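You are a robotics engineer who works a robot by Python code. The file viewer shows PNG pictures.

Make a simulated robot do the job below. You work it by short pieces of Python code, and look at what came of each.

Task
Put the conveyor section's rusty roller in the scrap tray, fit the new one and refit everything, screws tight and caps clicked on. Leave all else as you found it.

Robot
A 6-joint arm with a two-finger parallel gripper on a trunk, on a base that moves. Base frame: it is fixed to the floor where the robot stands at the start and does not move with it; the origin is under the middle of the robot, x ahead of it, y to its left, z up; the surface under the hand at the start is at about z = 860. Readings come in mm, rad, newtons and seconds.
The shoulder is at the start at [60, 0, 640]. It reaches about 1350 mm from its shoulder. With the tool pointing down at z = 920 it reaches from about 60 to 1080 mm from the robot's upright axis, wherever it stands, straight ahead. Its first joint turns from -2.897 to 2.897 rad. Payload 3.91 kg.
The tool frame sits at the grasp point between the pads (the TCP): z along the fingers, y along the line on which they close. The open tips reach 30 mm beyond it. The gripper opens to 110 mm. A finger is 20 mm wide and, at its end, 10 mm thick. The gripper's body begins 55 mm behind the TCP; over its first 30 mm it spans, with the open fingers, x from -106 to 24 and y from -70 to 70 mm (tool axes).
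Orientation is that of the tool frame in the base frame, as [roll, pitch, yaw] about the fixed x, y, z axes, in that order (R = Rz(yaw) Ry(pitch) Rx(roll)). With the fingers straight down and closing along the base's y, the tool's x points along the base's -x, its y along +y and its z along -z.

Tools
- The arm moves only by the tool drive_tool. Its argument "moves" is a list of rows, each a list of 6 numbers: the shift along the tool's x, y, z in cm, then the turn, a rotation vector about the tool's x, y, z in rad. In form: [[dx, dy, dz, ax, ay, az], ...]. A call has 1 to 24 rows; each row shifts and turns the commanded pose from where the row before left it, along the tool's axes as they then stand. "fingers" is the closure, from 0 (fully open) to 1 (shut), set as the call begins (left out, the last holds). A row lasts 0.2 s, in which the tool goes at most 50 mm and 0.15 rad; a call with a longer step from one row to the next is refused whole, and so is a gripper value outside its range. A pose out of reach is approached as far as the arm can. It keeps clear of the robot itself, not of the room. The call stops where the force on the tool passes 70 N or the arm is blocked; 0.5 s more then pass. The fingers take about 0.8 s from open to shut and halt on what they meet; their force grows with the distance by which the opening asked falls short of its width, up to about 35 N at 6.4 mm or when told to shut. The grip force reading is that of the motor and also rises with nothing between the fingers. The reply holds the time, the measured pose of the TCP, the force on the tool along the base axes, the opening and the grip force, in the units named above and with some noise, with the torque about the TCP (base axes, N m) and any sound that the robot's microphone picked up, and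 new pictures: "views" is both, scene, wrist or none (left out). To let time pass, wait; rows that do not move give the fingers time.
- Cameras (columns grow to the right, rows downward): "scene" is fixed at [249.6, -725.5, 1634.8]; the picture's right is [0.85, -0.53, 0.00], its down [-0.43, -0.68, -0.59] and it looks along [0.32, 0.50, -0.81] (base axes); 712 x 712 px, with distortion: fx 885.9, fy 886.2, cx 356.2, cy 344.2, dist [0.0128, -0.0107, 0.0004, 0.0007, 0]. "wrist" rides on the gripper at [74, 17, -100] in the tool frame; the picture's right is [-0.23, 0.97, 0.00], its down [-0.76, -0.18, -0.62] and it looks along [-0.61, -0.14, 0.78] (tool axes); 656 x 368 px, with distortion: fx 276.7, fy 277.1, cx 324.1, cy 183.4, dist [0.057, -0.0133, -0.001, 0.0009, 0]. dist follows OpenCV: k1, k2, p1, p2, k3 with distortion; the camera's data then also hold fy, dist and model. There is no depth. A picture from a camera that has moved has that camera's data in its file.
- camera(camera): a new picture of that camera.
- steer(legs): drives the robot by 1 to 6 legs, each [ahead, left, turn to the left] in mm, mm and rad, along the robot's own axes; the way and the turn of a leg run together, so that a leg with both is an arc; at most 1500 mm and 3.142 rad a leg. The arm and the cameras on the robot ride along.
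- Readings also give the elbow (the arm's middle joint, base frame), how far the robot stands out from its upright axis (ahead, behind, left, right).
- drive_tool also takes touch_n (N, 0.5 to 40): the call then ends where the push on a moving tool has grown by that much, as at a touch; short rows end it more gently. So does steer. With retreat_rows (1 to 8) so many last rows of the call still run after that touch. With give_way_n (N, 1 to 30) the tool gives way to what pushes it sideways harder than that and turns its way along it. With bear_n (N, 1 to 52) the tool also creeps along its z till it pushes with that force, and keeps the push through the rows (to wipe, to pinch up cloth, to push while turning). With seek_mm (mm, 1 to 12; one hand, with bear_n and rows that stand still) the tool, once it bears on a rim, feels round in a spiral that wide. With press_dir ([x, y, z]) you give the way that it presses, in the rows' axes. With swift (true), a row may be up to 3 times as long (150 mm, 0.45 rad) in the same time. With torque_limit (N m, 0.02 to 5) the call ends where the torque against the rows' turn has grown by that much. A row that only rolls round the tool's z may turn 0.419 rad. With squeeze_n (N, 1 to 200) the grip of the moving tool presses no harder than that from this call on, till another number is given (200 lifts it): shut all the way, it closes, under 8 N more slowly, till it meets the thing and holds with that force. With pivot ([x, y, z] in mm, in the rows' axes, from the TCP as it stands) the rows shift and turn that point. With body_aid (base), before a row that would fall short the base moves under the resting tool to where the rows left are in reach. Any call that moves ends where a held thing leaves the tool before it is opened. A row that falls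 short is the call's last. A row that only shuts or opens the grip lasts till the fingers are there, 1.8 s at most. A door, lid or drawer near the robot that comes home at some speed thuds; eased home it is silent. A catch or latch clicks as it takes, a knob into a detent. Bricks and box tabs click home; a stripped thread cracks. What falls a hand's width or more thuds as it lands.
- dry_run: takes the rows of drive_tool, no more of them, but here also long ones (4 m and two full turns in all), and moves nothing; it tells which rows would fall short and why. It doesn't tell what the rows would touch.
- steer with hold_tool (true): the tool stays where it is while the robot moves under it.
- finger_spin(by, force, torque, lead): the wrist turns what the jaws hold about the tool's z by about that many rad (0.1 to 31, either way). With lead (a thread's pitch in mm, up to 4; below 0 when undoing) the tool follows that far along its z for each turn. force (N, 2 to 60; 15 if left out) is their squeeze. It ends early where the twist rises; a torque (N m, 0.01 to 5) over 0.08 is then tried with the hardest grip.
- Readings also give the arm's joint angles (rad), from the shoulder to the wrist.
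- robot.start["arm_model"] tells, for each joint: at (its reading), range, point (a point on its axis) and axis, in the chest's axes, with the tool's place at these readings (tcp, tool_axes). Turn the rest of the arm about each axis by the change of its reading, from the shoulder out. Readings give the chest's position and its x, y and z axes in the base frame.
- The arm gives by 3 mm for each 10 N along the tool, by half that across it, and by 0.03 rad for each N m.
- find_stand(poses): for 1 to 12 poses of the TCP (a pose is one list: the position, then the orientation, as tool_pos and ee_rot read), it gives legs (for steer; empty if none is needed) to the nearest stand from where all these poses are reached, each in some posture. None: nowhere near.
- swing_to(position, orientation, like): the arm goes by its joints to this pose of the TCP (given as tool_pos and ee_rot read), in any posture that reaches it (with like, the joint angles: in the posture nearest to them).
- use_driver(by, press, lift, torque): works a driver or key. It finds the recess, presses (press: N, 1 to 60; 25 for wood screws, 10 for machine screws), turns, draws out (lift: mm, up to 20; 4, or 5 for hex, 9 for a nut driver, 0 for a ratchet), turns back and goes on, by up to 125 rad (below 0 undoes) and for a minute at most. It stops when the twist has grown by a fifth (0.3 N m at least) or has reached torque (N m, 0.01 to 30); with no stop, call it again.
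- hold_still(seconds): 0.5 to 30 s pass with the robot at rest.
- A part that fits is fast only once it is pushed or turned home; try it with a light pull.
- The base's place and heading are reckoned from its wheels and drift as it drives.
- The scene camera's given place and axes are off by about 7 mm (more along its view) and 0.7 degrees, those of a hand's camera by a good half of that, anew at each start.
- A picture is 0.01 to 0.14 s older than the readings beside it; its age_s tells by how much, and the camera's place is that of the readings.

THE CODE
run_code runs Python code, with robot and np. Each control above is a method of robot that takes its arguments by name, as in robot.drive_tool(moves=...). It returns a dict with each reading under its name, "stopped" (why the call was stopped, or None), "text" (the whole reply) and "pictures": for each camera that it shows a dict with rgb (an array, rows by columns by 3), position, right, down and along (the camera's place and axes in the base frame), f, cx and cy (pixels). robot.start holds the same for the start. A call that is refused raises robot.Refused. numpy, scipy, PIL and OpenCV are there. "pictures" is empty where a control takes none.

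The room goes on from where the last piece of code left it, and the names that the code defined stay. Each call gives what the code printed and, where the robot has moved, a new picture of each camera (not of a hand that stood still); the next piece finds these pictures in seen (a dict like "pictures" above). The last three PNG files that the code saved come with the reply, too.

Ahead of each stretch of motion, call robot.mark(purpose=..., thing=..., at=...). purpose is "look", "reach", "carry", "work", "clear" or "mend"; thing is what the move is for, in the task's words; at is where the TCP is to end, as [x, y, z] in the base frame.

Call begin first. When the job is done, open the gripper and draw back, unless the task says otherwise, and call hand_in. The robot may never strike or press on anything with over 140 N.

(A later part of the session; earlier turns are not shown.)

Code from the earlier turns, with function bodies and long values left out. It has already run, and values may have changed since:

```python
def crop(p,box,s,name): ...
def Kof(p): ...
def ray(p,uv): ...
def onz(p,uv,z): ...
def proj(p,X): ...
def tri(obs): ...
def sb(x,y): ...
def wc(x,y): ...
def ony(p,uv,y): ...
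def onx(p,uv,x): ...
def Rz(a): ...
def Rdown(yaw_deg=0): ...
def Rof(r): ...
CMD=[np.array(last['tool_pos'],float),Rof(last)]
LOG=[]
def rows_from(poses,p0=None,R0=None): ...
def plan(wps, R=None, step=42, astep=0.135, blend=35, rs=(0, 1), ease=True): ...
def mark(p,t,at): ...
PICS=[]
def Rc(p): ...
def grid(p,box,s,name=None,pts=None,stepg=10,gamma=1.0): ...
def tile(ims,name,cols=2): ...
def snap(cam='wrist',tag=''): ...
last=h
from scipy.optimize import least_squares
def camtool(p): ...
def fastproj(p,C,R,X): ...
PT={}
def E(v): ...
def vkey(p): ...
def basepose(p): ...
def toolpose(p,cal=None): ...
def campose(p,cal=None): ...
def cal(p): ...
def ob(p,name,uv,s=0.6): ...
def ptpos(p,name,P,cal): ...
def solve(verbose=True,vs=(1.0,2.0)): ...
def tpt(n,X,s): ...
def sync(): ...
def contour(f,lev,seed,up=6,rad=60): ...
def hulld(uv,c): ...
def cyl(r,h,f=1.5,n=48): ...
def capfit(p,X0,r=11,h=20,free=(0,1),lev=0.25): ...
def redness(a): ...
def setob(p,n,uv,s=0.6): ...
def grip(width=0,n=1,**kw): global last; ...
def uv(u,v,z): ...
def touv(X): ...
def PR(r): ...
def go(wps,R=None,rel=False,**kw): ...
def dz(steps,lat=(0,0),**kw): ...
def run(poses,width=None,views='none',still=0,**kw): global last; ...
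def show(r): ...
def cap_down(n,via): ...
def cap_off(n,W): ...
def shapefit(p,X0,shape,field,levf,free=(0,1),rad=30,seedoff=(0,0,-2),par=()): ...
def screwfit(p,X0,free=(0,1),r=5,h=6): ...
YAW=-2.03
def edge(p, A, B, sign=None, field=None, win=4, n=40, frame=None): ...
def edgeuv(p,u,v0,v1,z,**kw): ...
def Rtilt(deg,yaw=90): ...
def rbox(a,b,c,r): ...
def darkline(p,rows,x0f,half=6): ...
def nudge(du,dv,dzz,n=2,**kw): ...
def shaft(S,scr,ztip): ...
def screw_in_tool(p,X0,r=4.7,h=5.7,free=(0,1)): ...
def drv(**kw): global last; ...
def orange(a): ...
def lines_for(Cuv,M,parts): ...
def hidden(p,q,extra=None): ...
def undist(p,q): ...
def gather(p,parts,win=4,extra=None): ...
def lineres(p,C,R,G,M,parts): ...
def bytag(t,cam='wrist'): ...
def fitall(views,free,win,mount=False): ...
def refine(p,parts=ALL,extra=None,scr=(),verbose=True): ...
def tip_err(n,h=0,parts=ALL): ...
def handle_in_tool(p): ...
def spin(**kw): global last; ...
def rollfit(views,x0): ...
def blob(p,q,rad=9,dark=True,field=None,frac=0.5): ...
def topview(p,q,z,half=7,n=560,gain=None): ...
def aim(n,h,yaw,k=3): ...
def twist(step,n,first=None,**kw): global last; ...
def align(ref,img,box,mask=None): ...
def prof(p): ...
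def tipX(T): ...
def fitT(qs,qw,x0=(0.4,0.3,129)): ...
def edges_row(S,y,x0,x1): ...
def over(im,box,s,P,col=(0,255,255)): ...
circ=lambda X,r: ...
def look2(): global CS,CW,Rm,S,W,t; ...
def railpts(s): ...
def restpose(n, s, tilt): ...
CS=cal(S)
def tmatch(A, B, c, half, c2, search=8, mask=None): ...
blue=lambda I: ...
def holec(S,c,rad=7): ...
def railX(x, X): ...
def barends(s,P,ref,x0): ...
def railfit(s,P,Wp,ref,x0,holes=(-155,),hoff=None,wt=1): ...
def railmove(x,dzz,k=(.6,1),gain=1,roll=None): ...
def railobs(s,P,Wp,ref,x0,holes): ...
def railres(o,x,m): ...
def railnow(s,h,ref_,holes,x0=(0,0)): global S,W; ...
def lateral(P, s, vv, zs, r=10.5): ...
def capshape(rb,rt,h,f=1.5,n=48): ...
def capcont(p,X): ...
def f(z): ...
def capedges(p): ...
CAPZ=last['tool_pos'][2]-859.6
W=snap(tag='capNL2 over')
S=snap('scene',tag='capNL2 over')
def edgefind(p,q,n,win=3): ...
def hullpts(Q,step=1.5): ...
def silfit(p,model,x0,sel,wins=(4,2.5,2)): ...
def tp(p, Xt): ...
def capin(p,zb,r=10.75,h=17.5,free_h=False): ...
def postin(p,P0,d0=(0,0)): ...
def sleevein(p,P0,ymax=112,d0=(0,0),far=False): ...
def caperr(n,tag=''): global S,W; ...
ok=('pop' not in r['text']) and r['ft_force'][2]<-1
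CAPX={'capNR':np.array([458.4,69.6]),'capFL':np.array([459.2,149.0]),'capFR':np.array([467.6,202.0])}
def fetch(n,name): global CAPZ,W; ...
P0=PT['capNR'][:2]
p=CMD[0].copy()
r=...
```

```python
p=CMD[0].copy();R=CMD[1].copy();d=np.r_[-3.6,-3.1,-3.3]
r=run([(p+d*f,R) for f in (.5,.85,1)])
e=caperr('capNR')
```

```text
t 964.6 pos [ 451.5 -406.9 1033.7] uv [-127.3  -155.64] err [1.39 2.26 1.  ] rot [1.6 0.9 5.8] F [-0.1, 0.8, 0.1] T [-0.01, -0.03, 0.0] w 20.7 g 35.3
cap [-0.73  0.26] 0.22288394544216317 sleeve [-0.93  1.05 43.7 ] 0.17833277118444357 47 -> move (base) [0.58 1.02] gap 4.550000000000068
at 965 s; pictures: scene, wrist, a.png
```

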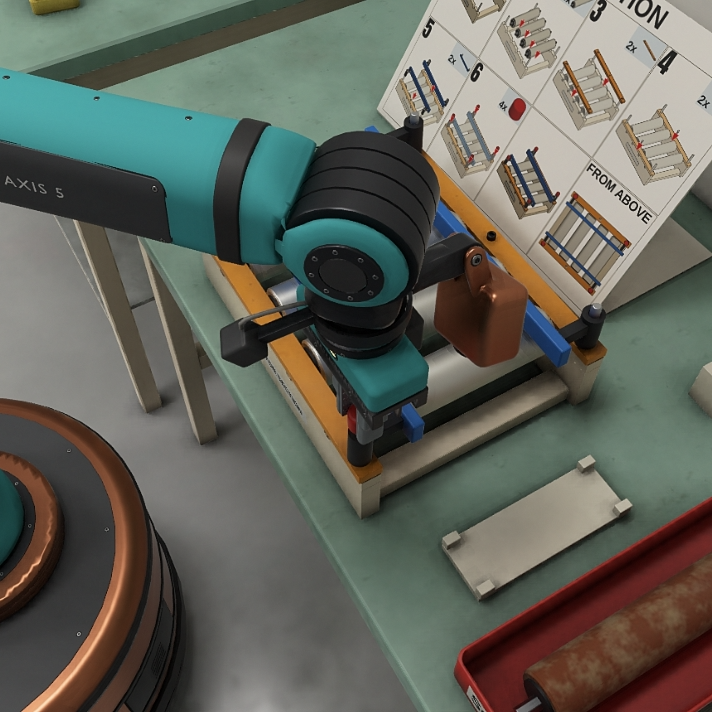

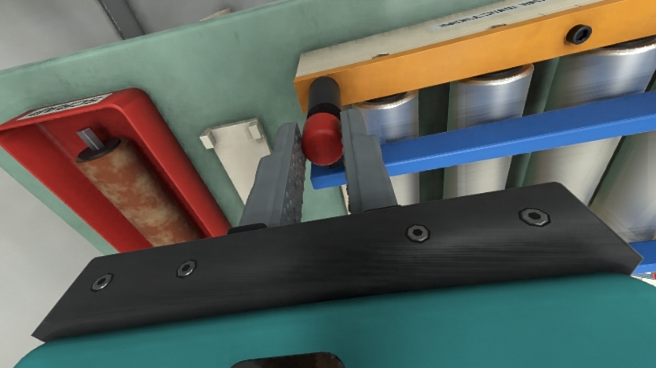

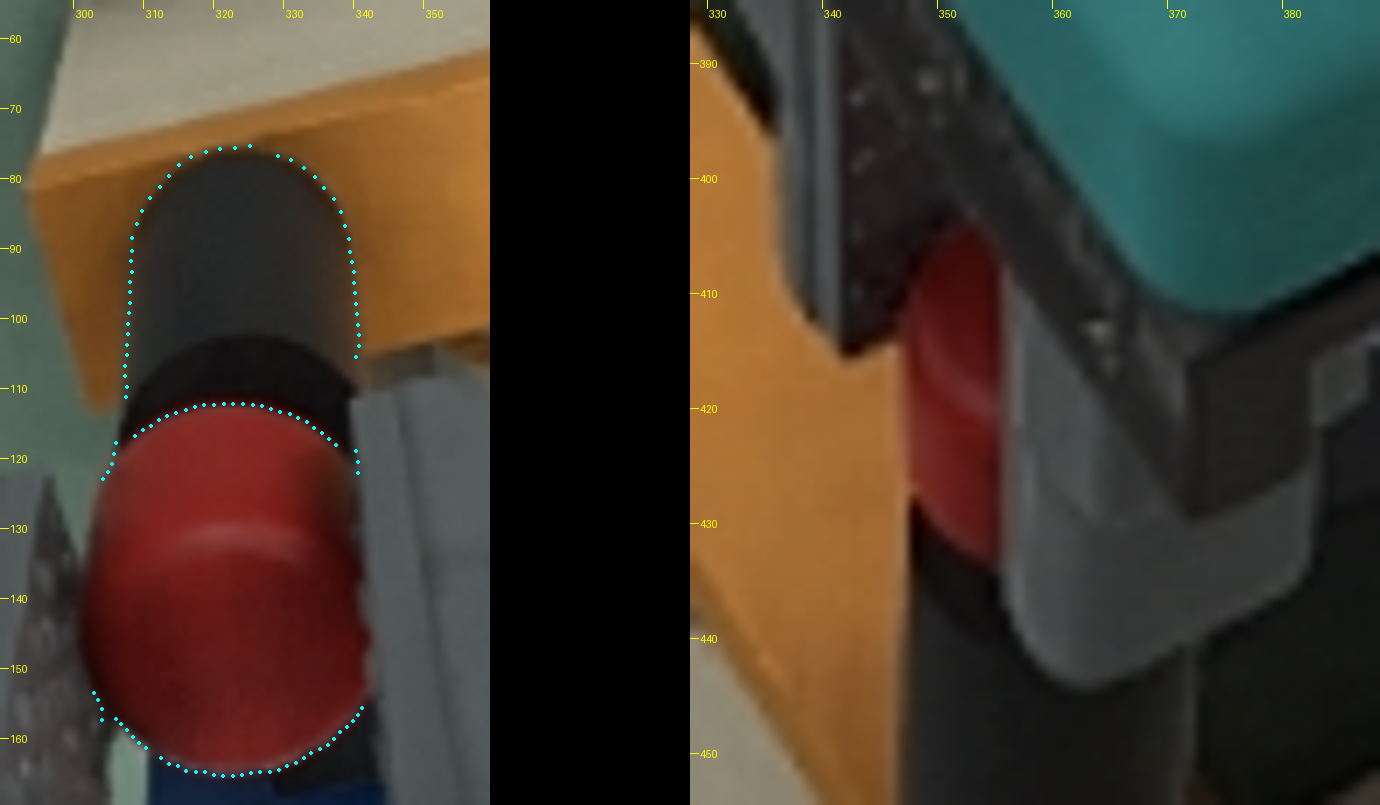

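```python
mark('work','cap (near right)',np.r_[P0,1019])
r=dz([-2,-2,-1.5,-1.5,-2,-2,-2,-2,-2,-2,-1.5],lat=(0.05,0.15),touch_n=22)
e=caperr('capNR','capNR2 pressed')
```

```text
t 966.7 pos [ 451.4 -408.8 1029.9] uv [-127.33 -157.55] err [1.24 0.21 0.  ] rot [1.7 2.9 7.8] F [0.3, -0.2, 1.9] T [0.01, -0.02, -0.02] w 20.8 g 34.4
   > stopped in row 8: the force on the tool changed by as much as was asked; the commanded pose now lies on the row's line, as far along as the tool got
cap [-1.34  0.16] 0.15225456492562728 sleeve [-1.89  2.65 39.9 ] 0.1648883282909992 47 -> move (base) [0.98 2.71] gap 0.7500000000001137
at 967 s; pictures: scene, wrist, a.png
```

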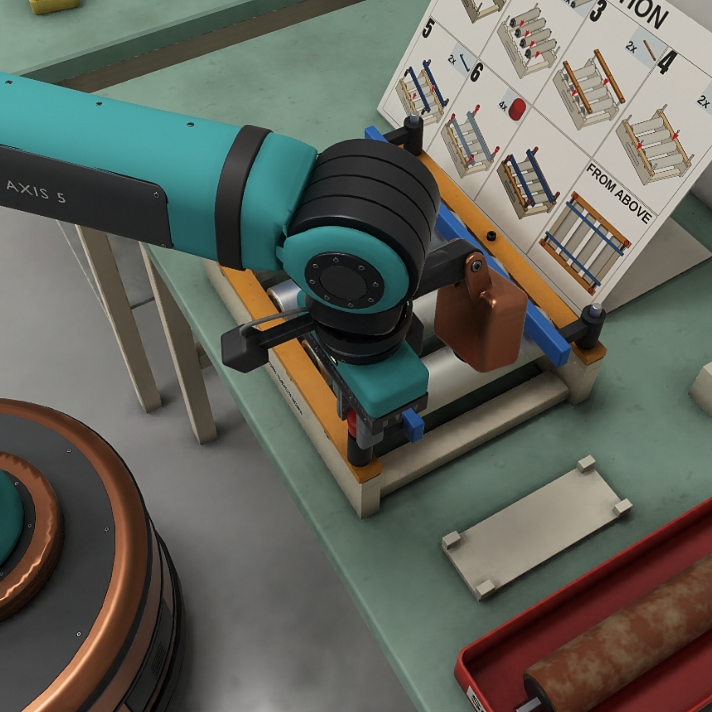

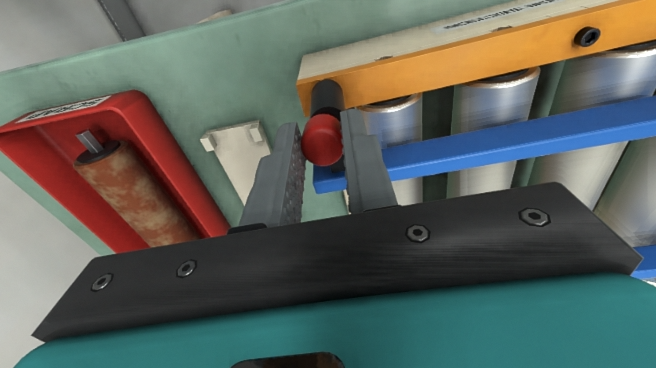

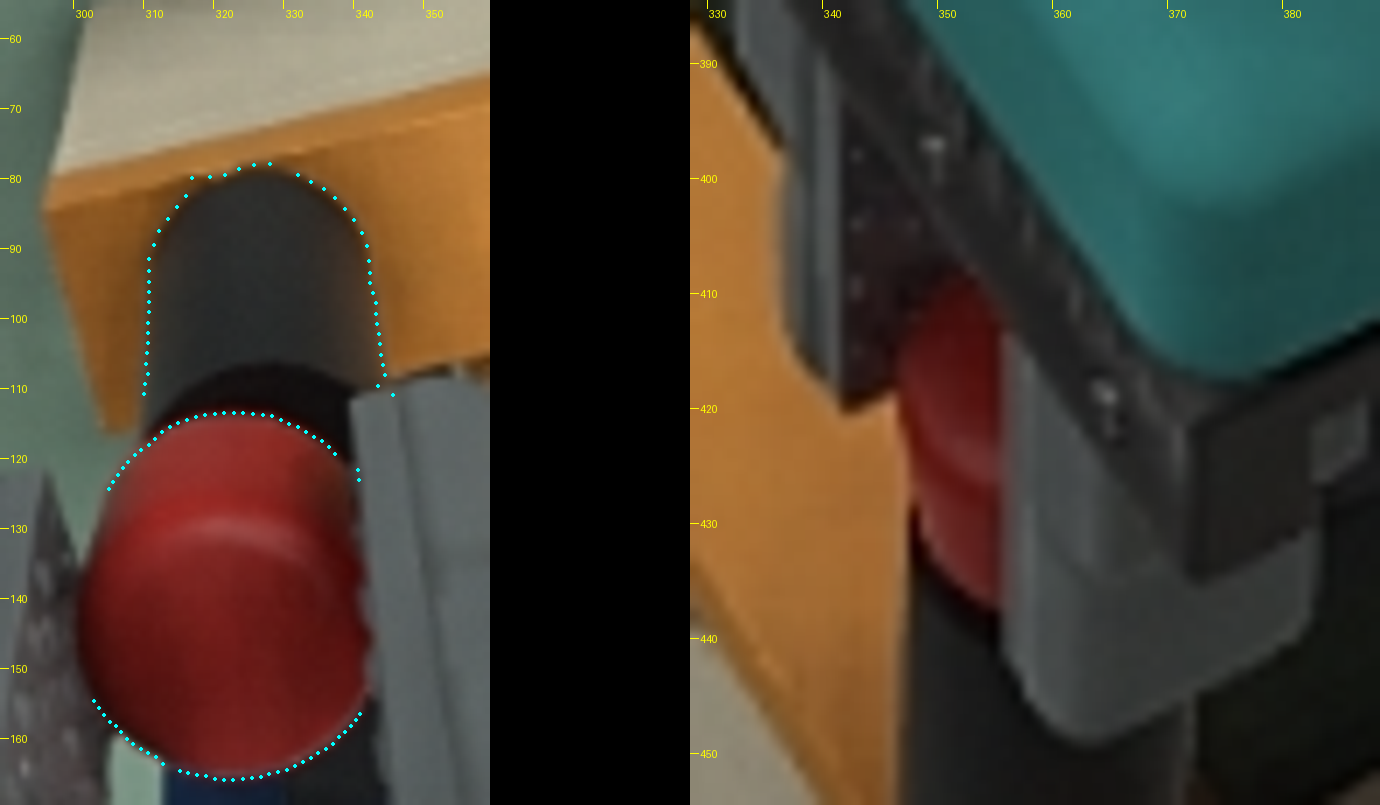

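```python
W0=[p for p in PICS if p['cam']=='wrist'][-2];S0=[p for p in PICS if p['cam']=='scene'][-2]
def capmodel(x,h=17,r=10.75):  # x: bottom centre x,y,z in tool, tilt about tool y
    return np.array(x[:3])+(capshape(r,r,h)*[1,1,-1])@E(np.array([0,x[3],0])).T
def handpose(Wp,n):
    t,Rm=toolpose(Wp);sv,Es,m1=sleevein(Wp,PT[n][:2]);sv=sv-[0.35,-0.25,0]
    return np.r_[PT[n][:2],990]-Rm@sv,Rm
def capfull(Wp,Sp,n,x0,selS,wz=0):
    th_,Rh=handpose(Wp,n);x=np.array(x0,float);Cs,Rs=campose(Sp)
    mw=lambda x:tp(Wp,capmodel(x));ms=lambda x:fastproj(Sp,Cs,Rs,th_+capmodel(x)@Rh.T)
    for win in (3,2,1.5):
        ES=[]
        for p,m,sel in ((Wp,mw,lambda q,n:abs(n[1])>0.45),(Sp,ms,selS)):
            E_=[]
            for q,nn in hullpts(m(x),1.0):
                if sel(q,nn):
                    k=edgefind(p,q,nn,win)
                    if k is not None:E_.append(q+k*nn)
            ES.append(np.array(E_))
        so=least_squares(lambda x:np.r_[hulld(mw(x),ES[0]),hulld(ms(x),ES[1]),wz*(x[2]-x0[2])],x,loss='cauchy',f_scale=0.3,x_scale=[1,1,1,0.05]);x=so.x
    return x,ES,np.median(abs(so.fun)),th_
ims=[]
for Wp,Sp,x0 in ((W0,S0,[-0.7,0.1,33.6,0]),(W,S,[-1.5,0.1,33,-0.08])):
    x,ES,md,th_=capfull(Wp,Sp,'capNR',x0,lambda q,n:n[0]<-0.3 and n[1]>-0.4 and q[0]<354.5);print(x,np.degrees(x[3]),md,th_,len(ES[1]))
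    box=(295,100,350,175);a=grid(Wp,box,7);over(a,box[:2],7,ES[0]);ims.append(a)
    box=(335,398,370,448);a=grid(Sp,box,10.5);over(a,box[:2],10.5,ES[1]);ims.append(a)
tile(ims,'a.png',4)
```

```text
[-0.38  0.16 33.47  0.04] 2.311358000809259 0.13928450375789225 [ 453.04 -407.39 1033.7 ] 26
[-1.4   0.28 32.92 -0.06] -3.643686520087041 0.14707413875964903 [ 452.11 -408.96 1029.9 ] 27
at 967 s; pictures: a.png
```

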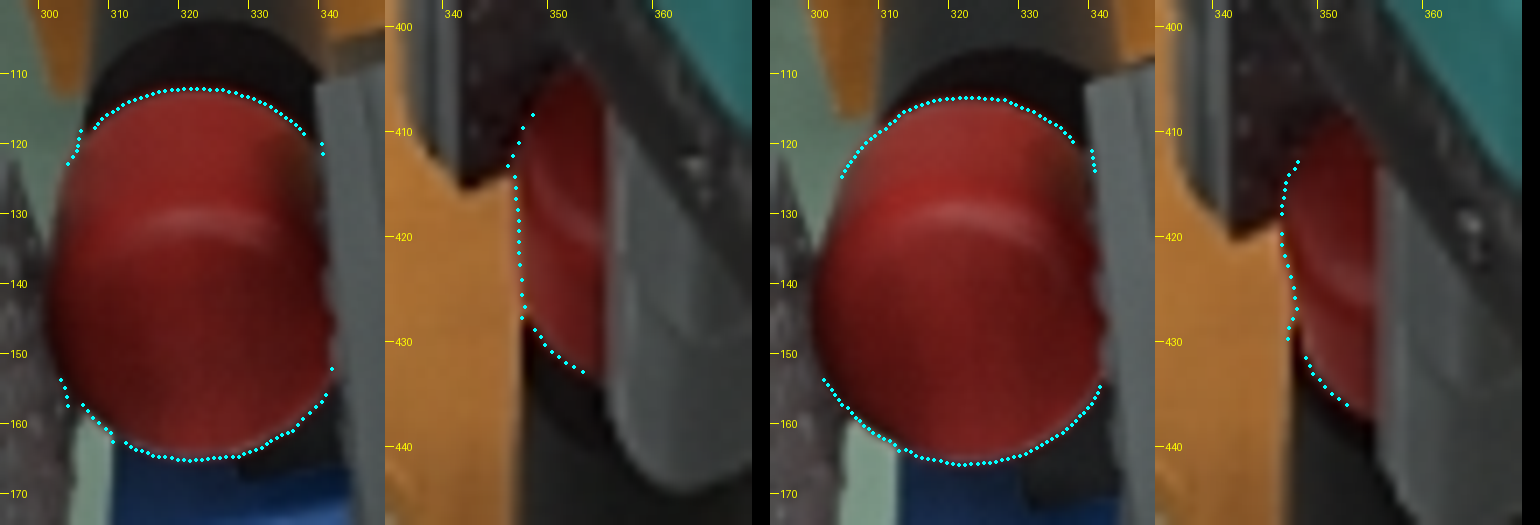

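```python
mark('mend','cap (near right)',np.array(last['tool_pos'])+[3.5,2.7,1.5])
CB=np.array([-1.75,0.2,33.1]);TILT=np.radians(-5)
p=CMD[0].copy();R=CMD[1].copy();piv=p+R@CB;d=np.array([0.6,2.6,1.5])
def pose(f,g):
    R2=R@E(np.array([0,-TILT*f,0]));return (piv+d*np.array([f,f,g])-R2@CB,R2)
r=run([pose(0,1),pose(.55,1),pose(1,1)])
def caperr2(n,tag=''):
    global W,S
    W=snap(tag=tag);S=snap('scene',tag=tag);t,Rm=toolpose(W);P_=PT[n][:2];C,R=campose(W)
    c,E_,md=silfit(W,lambda x:tp(W,capmodel([x[0],x[1],CB[2],TILT])),CB[:2],lambda q,n:abs(n[1])>0.45)
    sv,Es,m1=sleevein(W,P_);ax=t+Rm@(sv-[0.35,-0.25,0]);cb=t+Rm@np.r_[c,CB[2]]
    print('cap',c,md,'sleeve',sv,m1,len(Es),'-> move (base)',(ax-cb)[:2],'gap',cb[2]-995.5)
    box=(290,55,360,170);a=grid(W,box,7);over(a,box[:2],7,np.vstack([Es,E_]))
    q=proj(CS,np.r_[P_,1000]).astype(int);b=grid(S,(q[0]-30,q[1]-35,q[0]+30,q[1]+35),11.5)
    tile([a,b],'a.png');return (ax-cb)[:2]
e=caperr2('capNR')
```

```text
t 967.8 pos [ 455.7 -405.6 1031.4] uv [-123.15 -154.2 ] err [ 2.05  0.91 -0.03] rot [0.5 3.7 2.8] F [0.4, 0.0, 0.0] T [0.0, 0.01, 0.0] w 20.8 g 34.4
cap [-1.58  0.18] 0.20085310629733044 sleeve [-1.39 -0.9  41.44] 0.1928320838118509 40 -> move (base) [-0.62 -0.81] gap 2.7935063237948725
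at 968 s; pictures: scene, wrist, a.png
```

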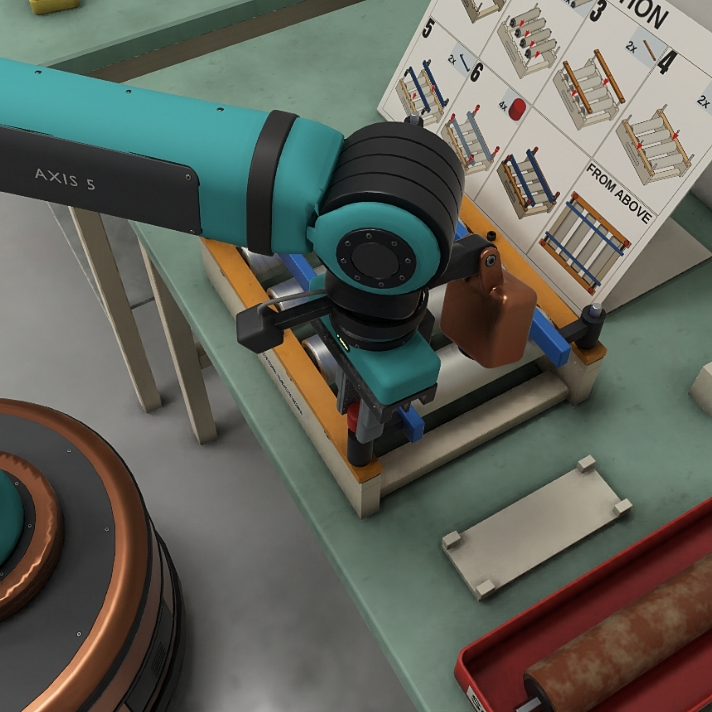

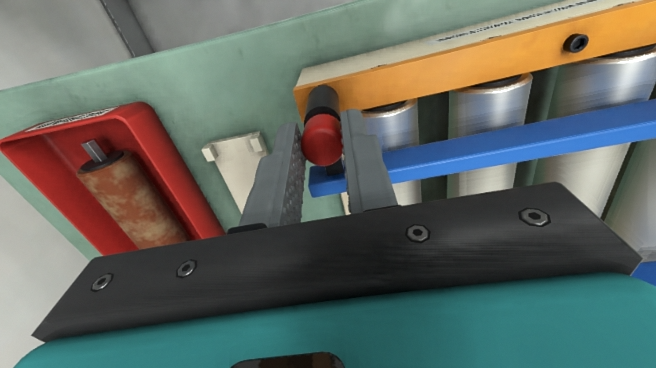

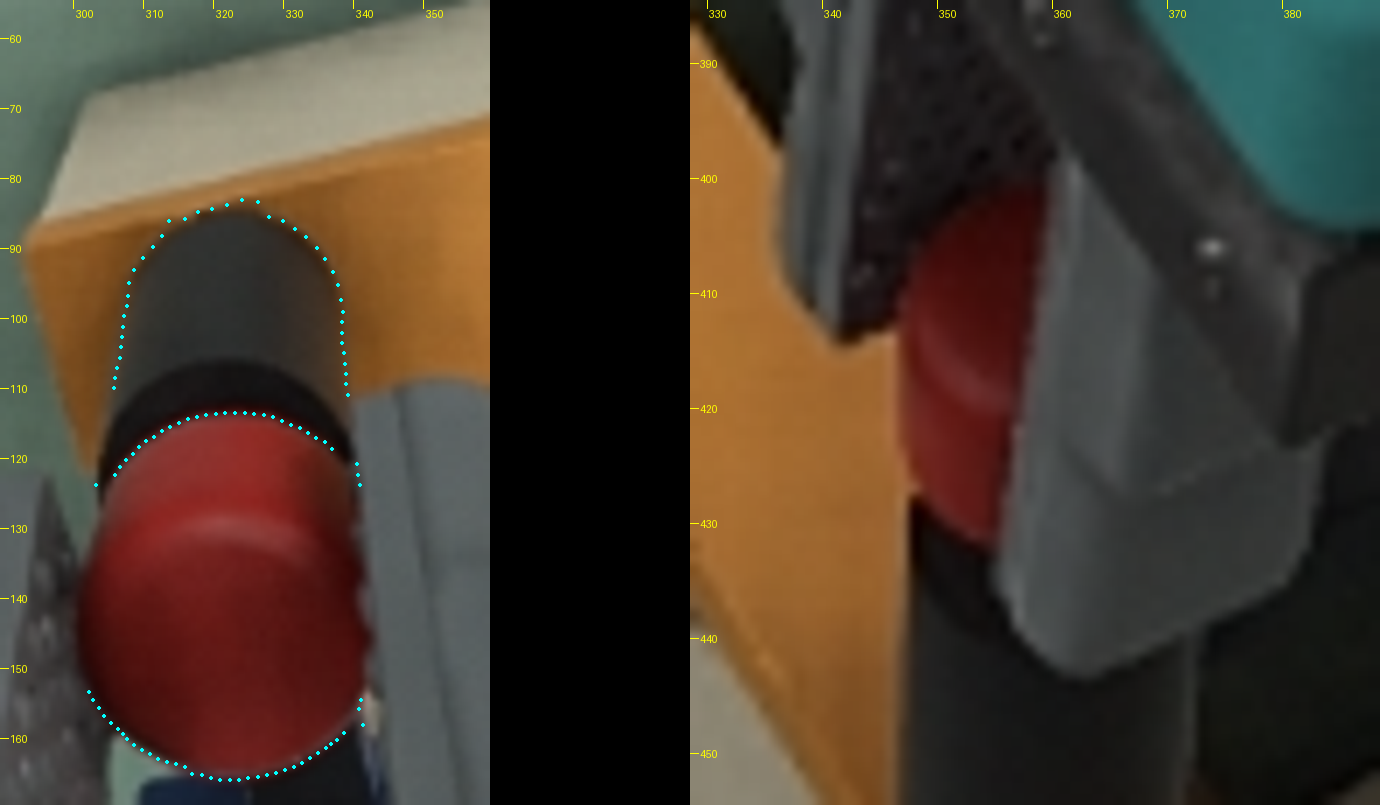

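```python
mark('work','cap (near right)',np.r_[P0+[1,0],1018.5])
r=dz([-1,-1,-1,-1,-1,-1.5,-1.5],lat=(-0.5,-0.9),touch_n=4)
e=caperr2('capNR')
```

```text
t 969.5 pos [ 456.1 -404.2 1024.5] uv [-122.8  -152.78] err [2.95 3.21 1.07] rot [1.6 1.7 1.7] F [0.0, -0.9, 0.2] T [0.01, 0.01, -0.03] w 20.8 g 35.0
cap [-1.61  0.21] 0.19379157918149303 sleeve [-1.45 -0.45 34.51] 0.16371716802302672 35 -> move (base) [ 0.06 -0.41] gap -4.1114014038881805
at 970 s; pictures: scene, wrist, a.png
```

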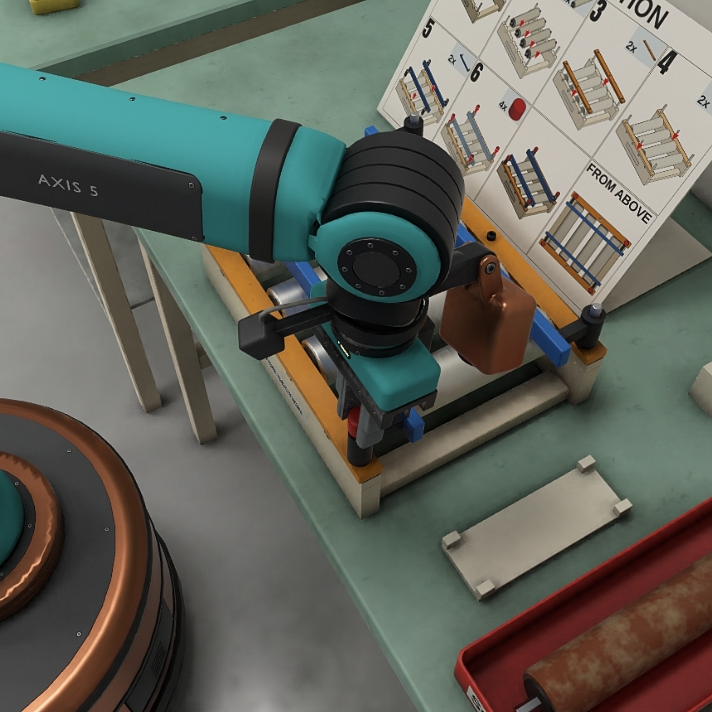

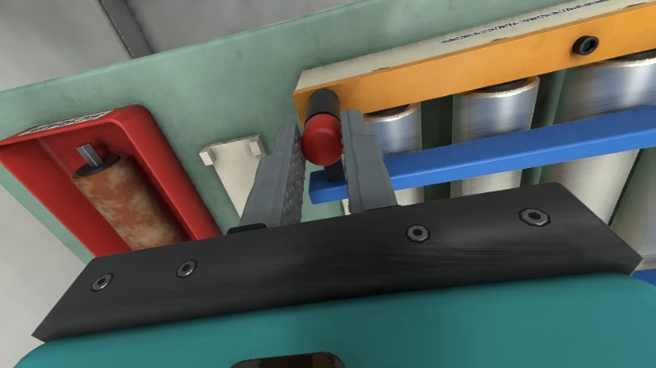

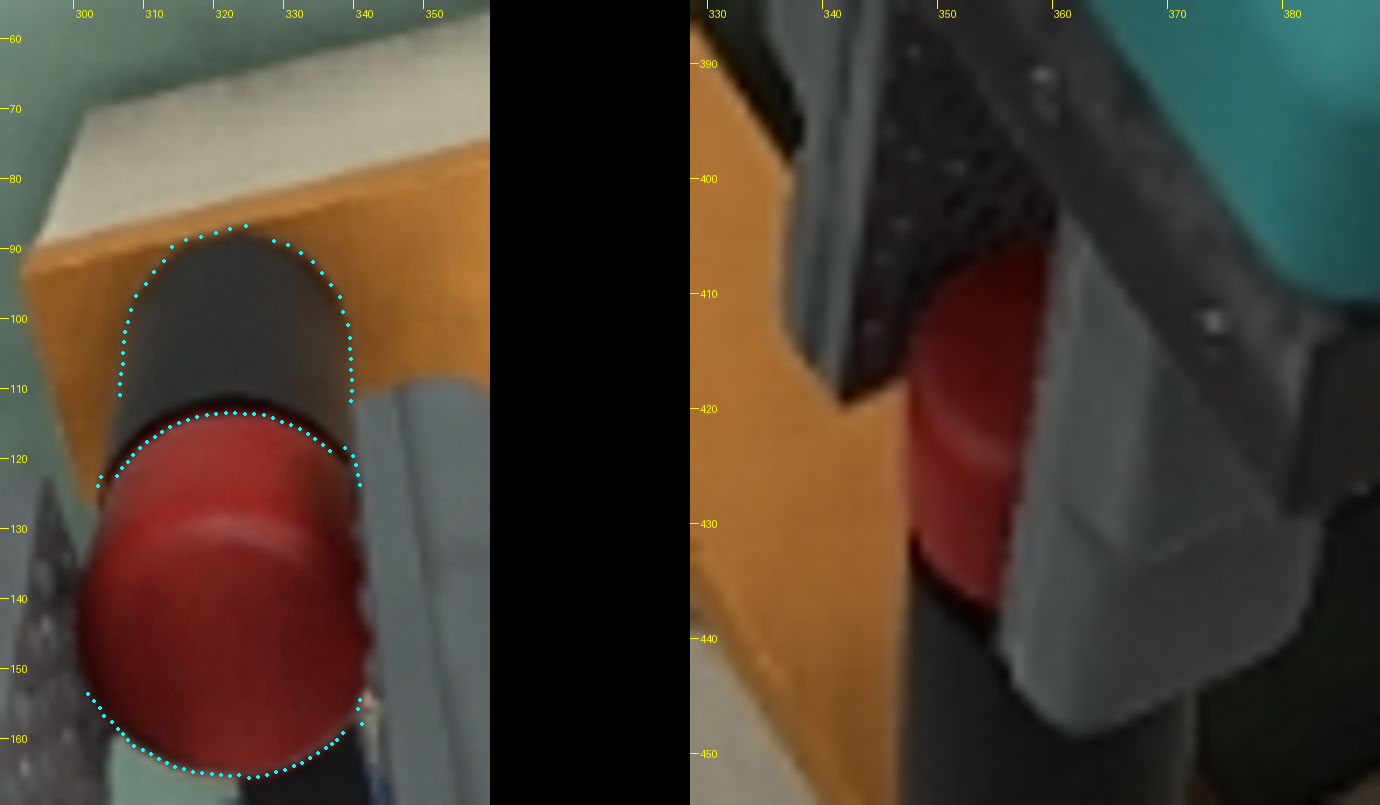

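```python
r=dz([-2,-2,-2,-2,-2,-1.5,-1],lat=(0,-0.2),touch_n=22)
e=caperr2('capNR','capNR2 pressed')
```

```text
t 971.1 pos [ 453.9 -406.5 1017.6] uv [-124.92 -155.16] err [0.75 1.11 6.67] rot [-2.5  1.8  0.1] F [3.2, -0.7, 19.2] T [-0.03, 0.0, -0.02] w 20.9 g 34.9
   > heard: snap
cap [-1.67  0.16] 0.1400228151927081 sleeve [-0.42 -0.03 27.67] 0.17102089234168716 33 -> move (base) [-0.42  0.09] gap -11.017995071236783
at 971 s; pictures: scene, wrist, a.png
```

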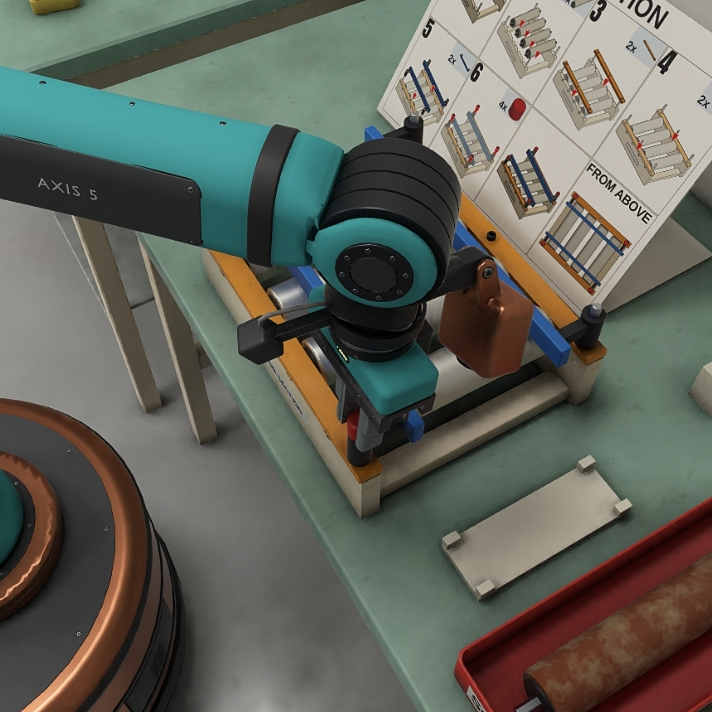

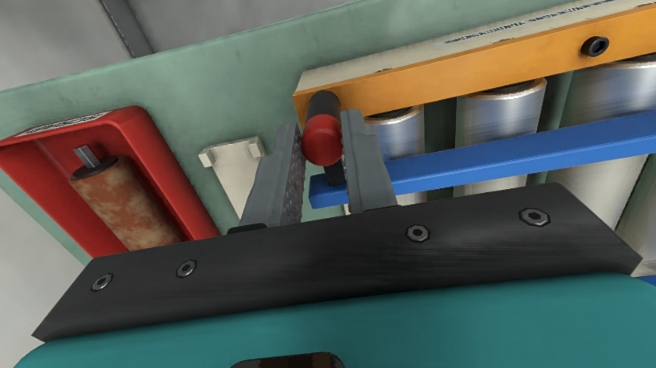

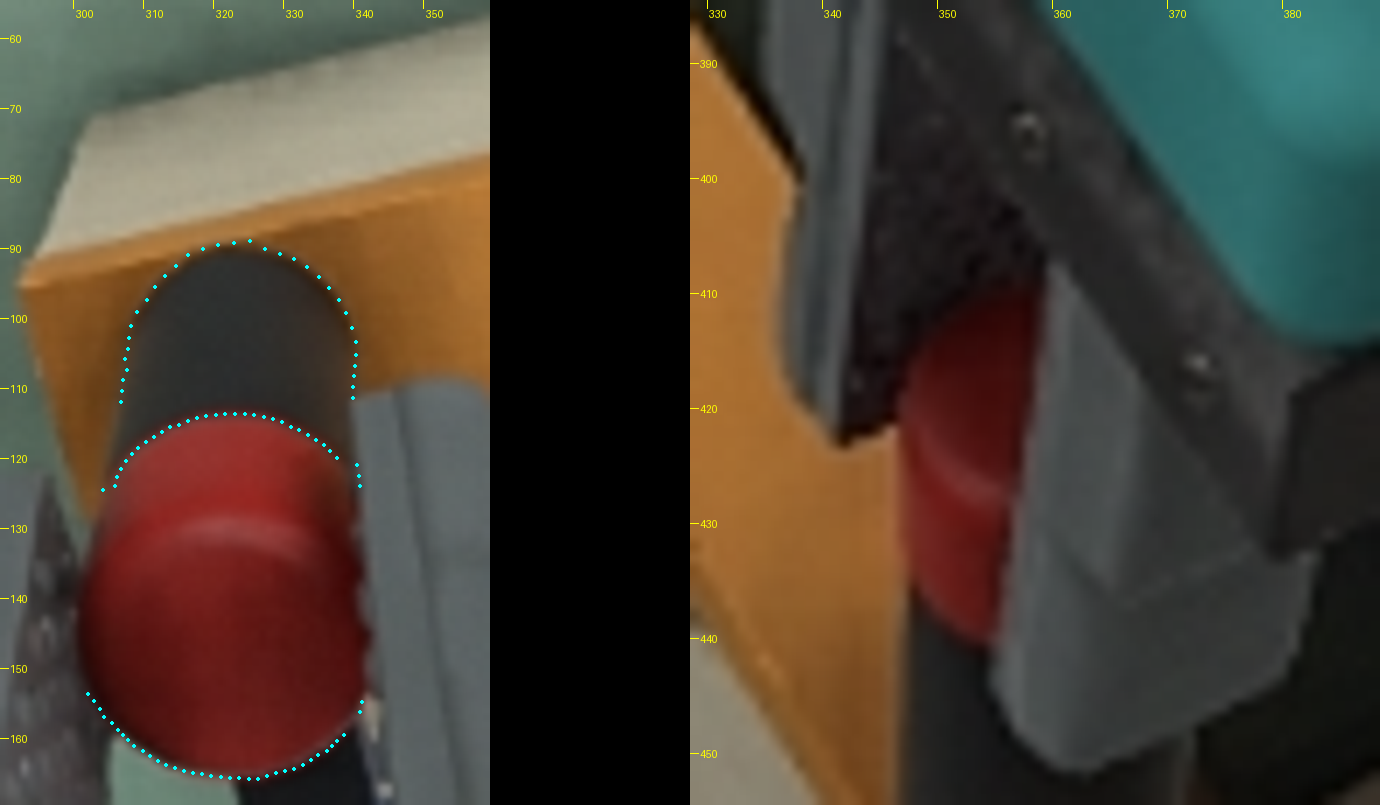

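```python
def pulltest(F0):
    h=0.33*F0+0.8
    r=dz([0.55*h,0.3*h,0.15*h],still=1)
    if 'pop' in r['text']: return False
    if r['ft_force'][2]>-1:
        h=0.33*r['ft_force'][2]+0.9;r=dz([0.6*h,0.4*h],still=1)
    return 'pop' not in r['text']
ok=pulltest(last['ft_force'][2]);print(ok,last['ft_force'],last['tool_pos'])
if ok and last['ft_force'][2]<-0.8:
    mark('clear','cap (near right)',np.r_[P0,1058])
    r=grip(38);sync()
    r=fetch('capFL','cap (far left)')
```

```text
t 972.0 pos [ 453.9 -406.6 1017.6] uv [-124.91 -155.26] err [ 0.75  1.01 -0.46] rot [ 1.6 -0.3 -0.3] F [3.3, 3.3, 3.2] T [-0.04, -0.06, -0.04] w 20.9 g 34.5
t 972.7 pos [ 453.9 -406.7 1017.6] uv [-124.91 -155.36] err [ 0.75  0.91 -2.42] rot [ 2.6 -0.4 -0.4] F [5.4, 5.2, -2.6] T [-0.03, -0.1, -0.05] w 20.9 g 34.7
True [5.4, 5.2, -2.6] [453.9, -406.7, 1017.6]
t 974.4 pos [ 454.2 -406.6 1017.6] uv [-124.61 -155.25] err [ 1.05  1.01 -2.42] rot [4.7 4.6 0.4] F [-0.3, 0.7, 0.7] T [-0.01, 0.01, 0.04] w 37.9 g 0.0
   > mean force: [0.1, 1.0, 0.21]
t 978.9 pos [457.1 149.  906.6] uv [-141.4   400.11] err [-2.1  0.   2.6] rot [-2.8 -4.9  5.8] F [-0.5, -0.1, -0.3] T [-0.02, 0.01, -0.04] w 37.9 g 0.1
cap in tool [-3.05  0.85 29.61] [-2.93  0.9 ] 0.16411563449443634
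t 980.0 pos [462.1 149.2 894.5] uv [-136.41  400.48] err [ 0.83 -0.37  3.6 ] rot [-2.8 -4.9  5.8] F [0.2, -0.1, 0.1] T [0.02, 0.02, 0.0] w 37.9 g 0.0
t 980.5 pos [461.6 149.1 894.4] uv [-136.9   400.36] err [ 0.33 -0.47  3.5 ] rot [-2.7 -3.9  5.8] F [-0.4, 0.7, 0.9] T [0.02, 0.04, 0.02] w 20.8 g 35.4
   > mean force: [0.25, 0.03, 0.02]
cap [ 0.5  -0.23] 34.85000000000002
at 981 s; pictures: scene, wrist
```

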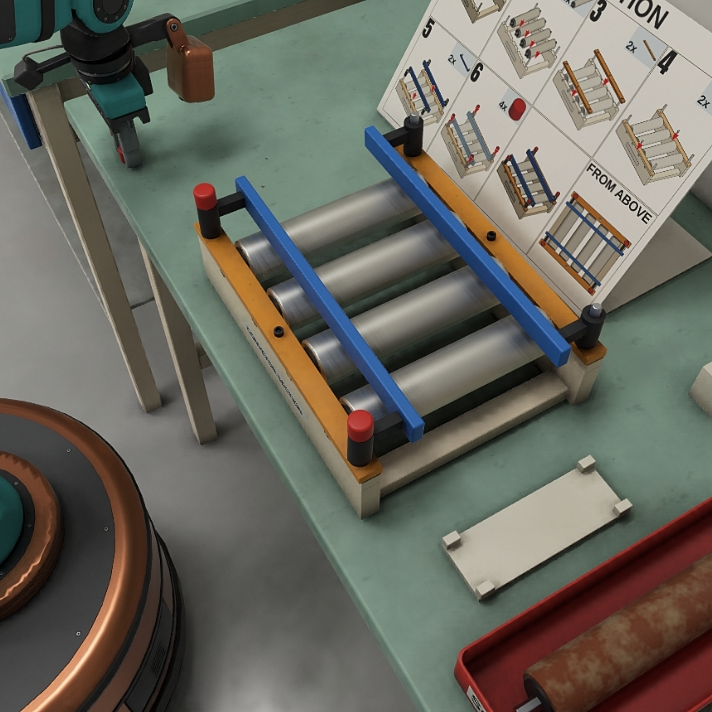

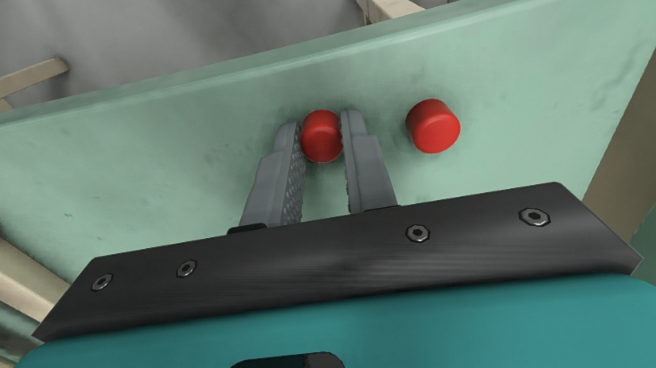

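```python
P0=PT['capFL'][:2]
mark('carry','cap (far left)',np.r_[P0,1020])
p=CMD[0].copy()
r=go([p+[0,0,70],(600,0,1058),np.r_[P0+[-25,22],1062],np.r_[P0+[0.3,0],1056],np.r_[P0+[0.3,0],1036]],Rdown(YAW),blend=28)
W=snap(tag='capFL2 over');S=snap('scene',tag='capFL2 over')
box=(280,40,370,175)
tile([grid(W,box,5),grid(bytag('capFL pulled','wrist'),box,5),grid(bytag('capFL gripped','wrist'),box,5)],'a.png',3)
```

```text
t 983.7 pos [ 714.6 -106.2 1039.2] uv [124.98 154.19] err [ 0.07 -0.32  3.2 ] rot [-2.7 -3.9  5.8] F [0.4, -0.3, 0.1] T [0.0, -0.01, 0.03] w 20.8 g 34.8
at 984 s; pictures: scene, wrist, a.png
```

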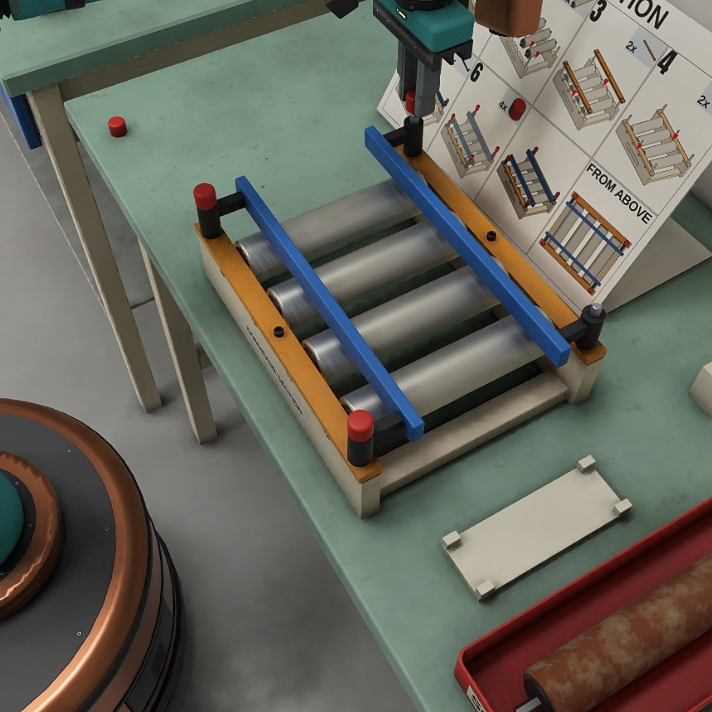

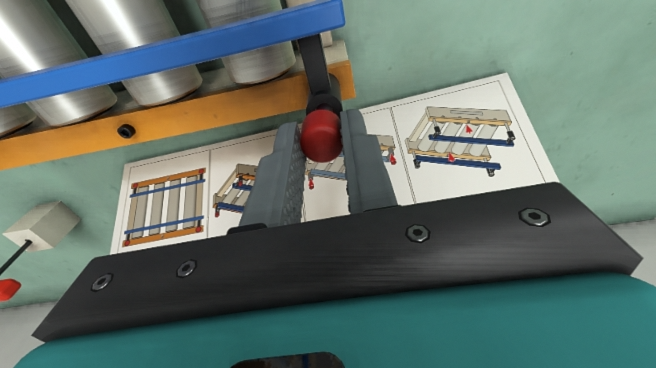

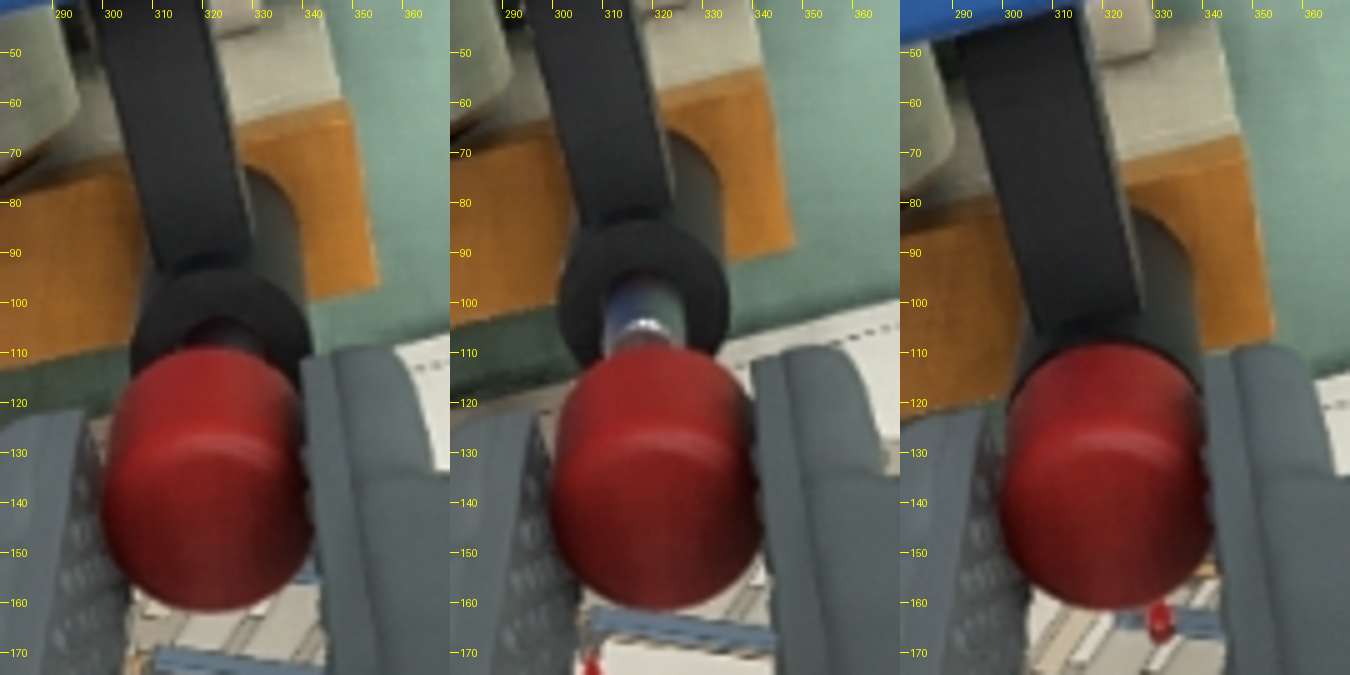

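```python
def sleevein(p,P0,ymax=112,d0=(0,0)):
    C,R=campose(p);far=P0[0]>600
    ms=lambda x:fastproj(p,C,R,np.r_[P0+x[:2],942]+capshape(10.8,10.8,43,0.3))
    sel=(lambda q,n:n[1]<0.1 and q[1]<ymax) if not far else (lambda q,n:n[1]<0.1 and q[1]<ymax and (n[0]>0.42 or (n[0]<-0.9 and q[1]>96)))
    xs,Es,m1=silfit(p,ms,d0,sel,wins=(4,2.5,2,1.5));t,Rm=toolpose(p)
    return Rm.T@(np.r_[P0+xs,990]-t),Es,m1
ims=[];box=(290,55,360,170)
for n,p in (('capFL',bytag('capFL gripped','wrist')),('capFR',PICS[6])):
    t,Rm=toolpose(p);zb=t[2]-985.6
    sv,Es,m1=sleevein(p,PT[n][:2]);c,E_,md=capin(p,zb,h=17)
    print(n,'sleeve',sv,m1,'cap',c,md,'diff',sv[:2]-c)
    a=grid(p,box,6);over(a,box[:2],6,np.vstack([Es,E_]));ims.append(a)
tile(ims,'b.png')
e=caperr('capFL')
```

```text
capFL sleeve [ 0.93 -0.19 28.9 ] 0.17583876571842438 cap [ 1.57 -0.07] 0.09736220970023624 diff [-0.64 -0.12]
capFR sleeve [-0.63 -0.05 27.6 ] 0.163906316441512 cap [-0.17 -0.02] 0.06686034893132842 diff [-0.47 -0.02]
cap [ 0.48 -0.08] 0.31033263315782733 sleeve [-0.2   1.16 49.2 ] 0.17168812430571734 36 -> move (base) [1.07 1.46] gap 8.850000000000023
at 984 s; pictures: b.png, a.png
```

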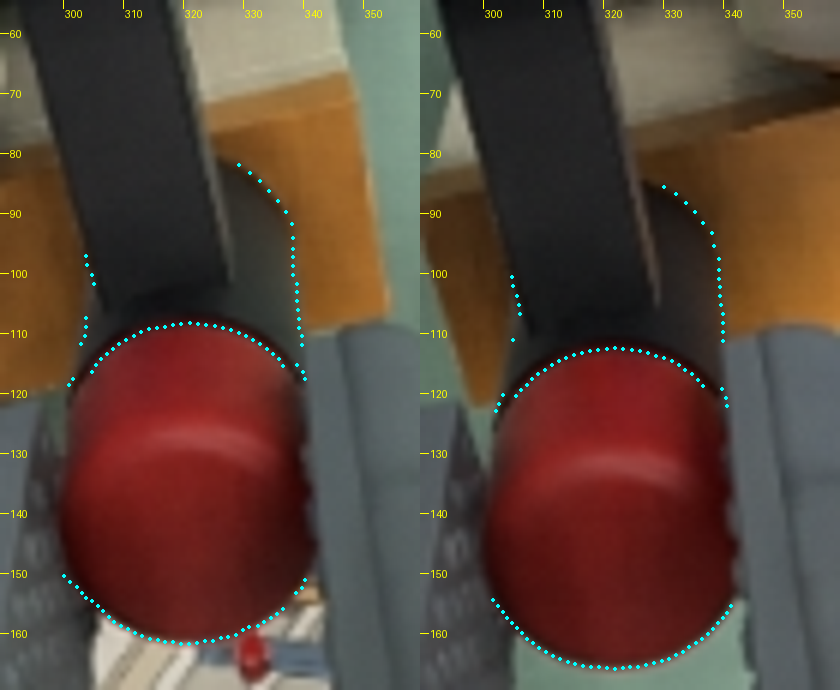

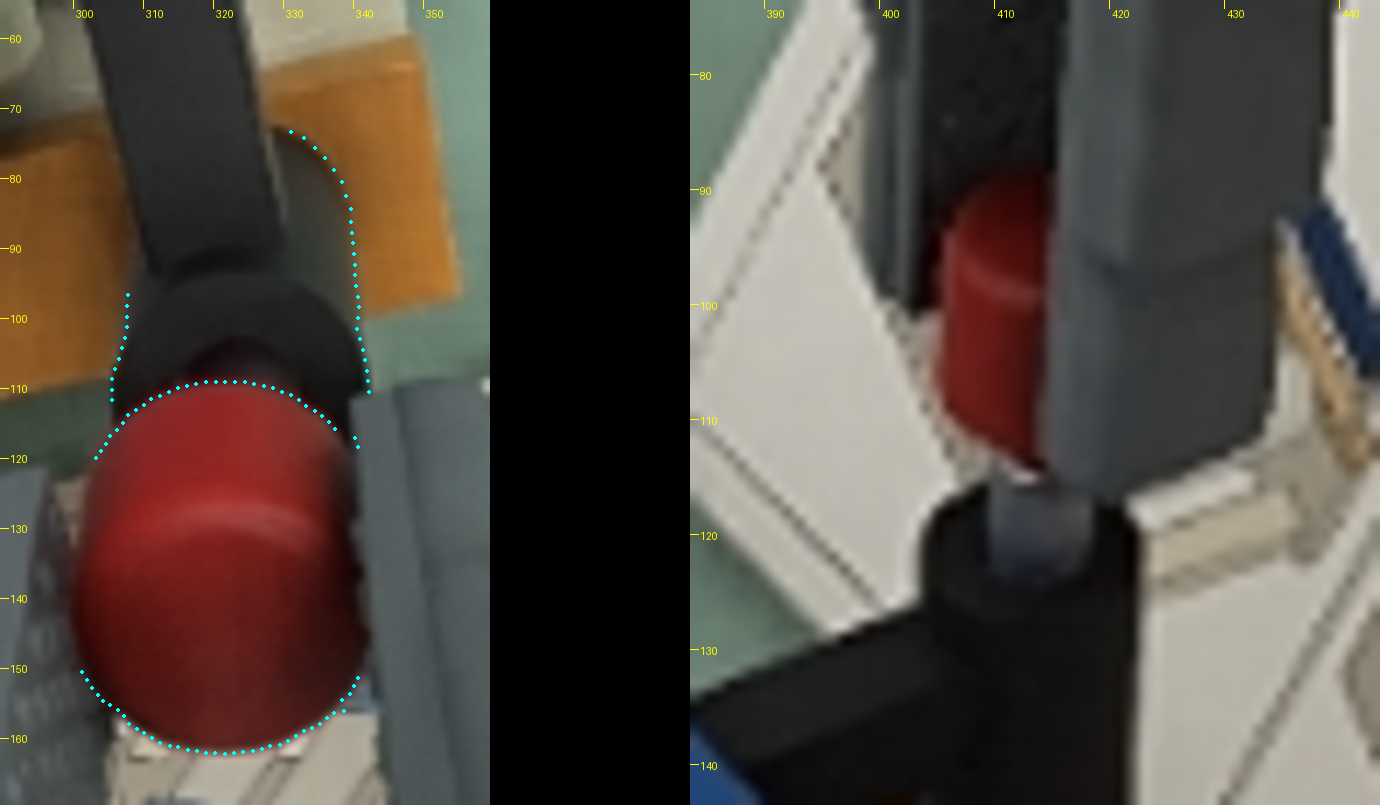

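```python
def caperr(n,tag=''):
    global W,S
    W=snap(tag=tag);S=snap('scene',tag=tag);t,Rm=toolpose(W)
    c,E_,md=capin(W,CAPZ,h=17)
    sv,Es,m1=sleevein(W,PT[n][:2])
    e=sv[:2]-[-0.55,-0.07]-c;eb=(Rm@np.r_[e,0])[:2]
    print('cap',c,md,'sleeve',sv,m1,len(Es),'-> move (base)',eb,'gap',t[2]-CAPZ-995.5)
    box=(290,55,360,170);a=grid(W,box,7);over(a,box[:2],7,np.vstack([Es,E_]))
    q=proj(CS,np.r_[PT[n][:2],1000]).astype(int);b=grid(S,(q[0]-30,q[1]-35,q[0]+30,q[1]+35),11.5)
    tile([a,b],'a.png');return eb
r=dz([-3,-3,-1.5,-1,-1,-1,-1.5,-1.5],lat=(0.1,1.1),touch_n=4)
e=caperr('capFL')
```

```text
t 985.9 pos [ 714.6 -105.7 1029.7] uv [124.96 154.69] err [-0.03 -0.92  0.  ] rot [-0.8 -5.   5.8] F [1.6, 0.5, 0.1] T [0.03, -0.04, 0.0] w 20.8 g 35.3
   > stopped in row 8: the force on the tool changed by as much as was asked; the commanded pose now lies on the row's line, as far along as the tool got
cap [ 0.49 -0.11] 0.25726720418811055 sleeve [-1.03  0.89 39.71] 0.15515524526335867 30 -> move (base) [1.   1.04] gap -0.6499999999999773
at 986 s; pictures: scene, wrist, a.png
```

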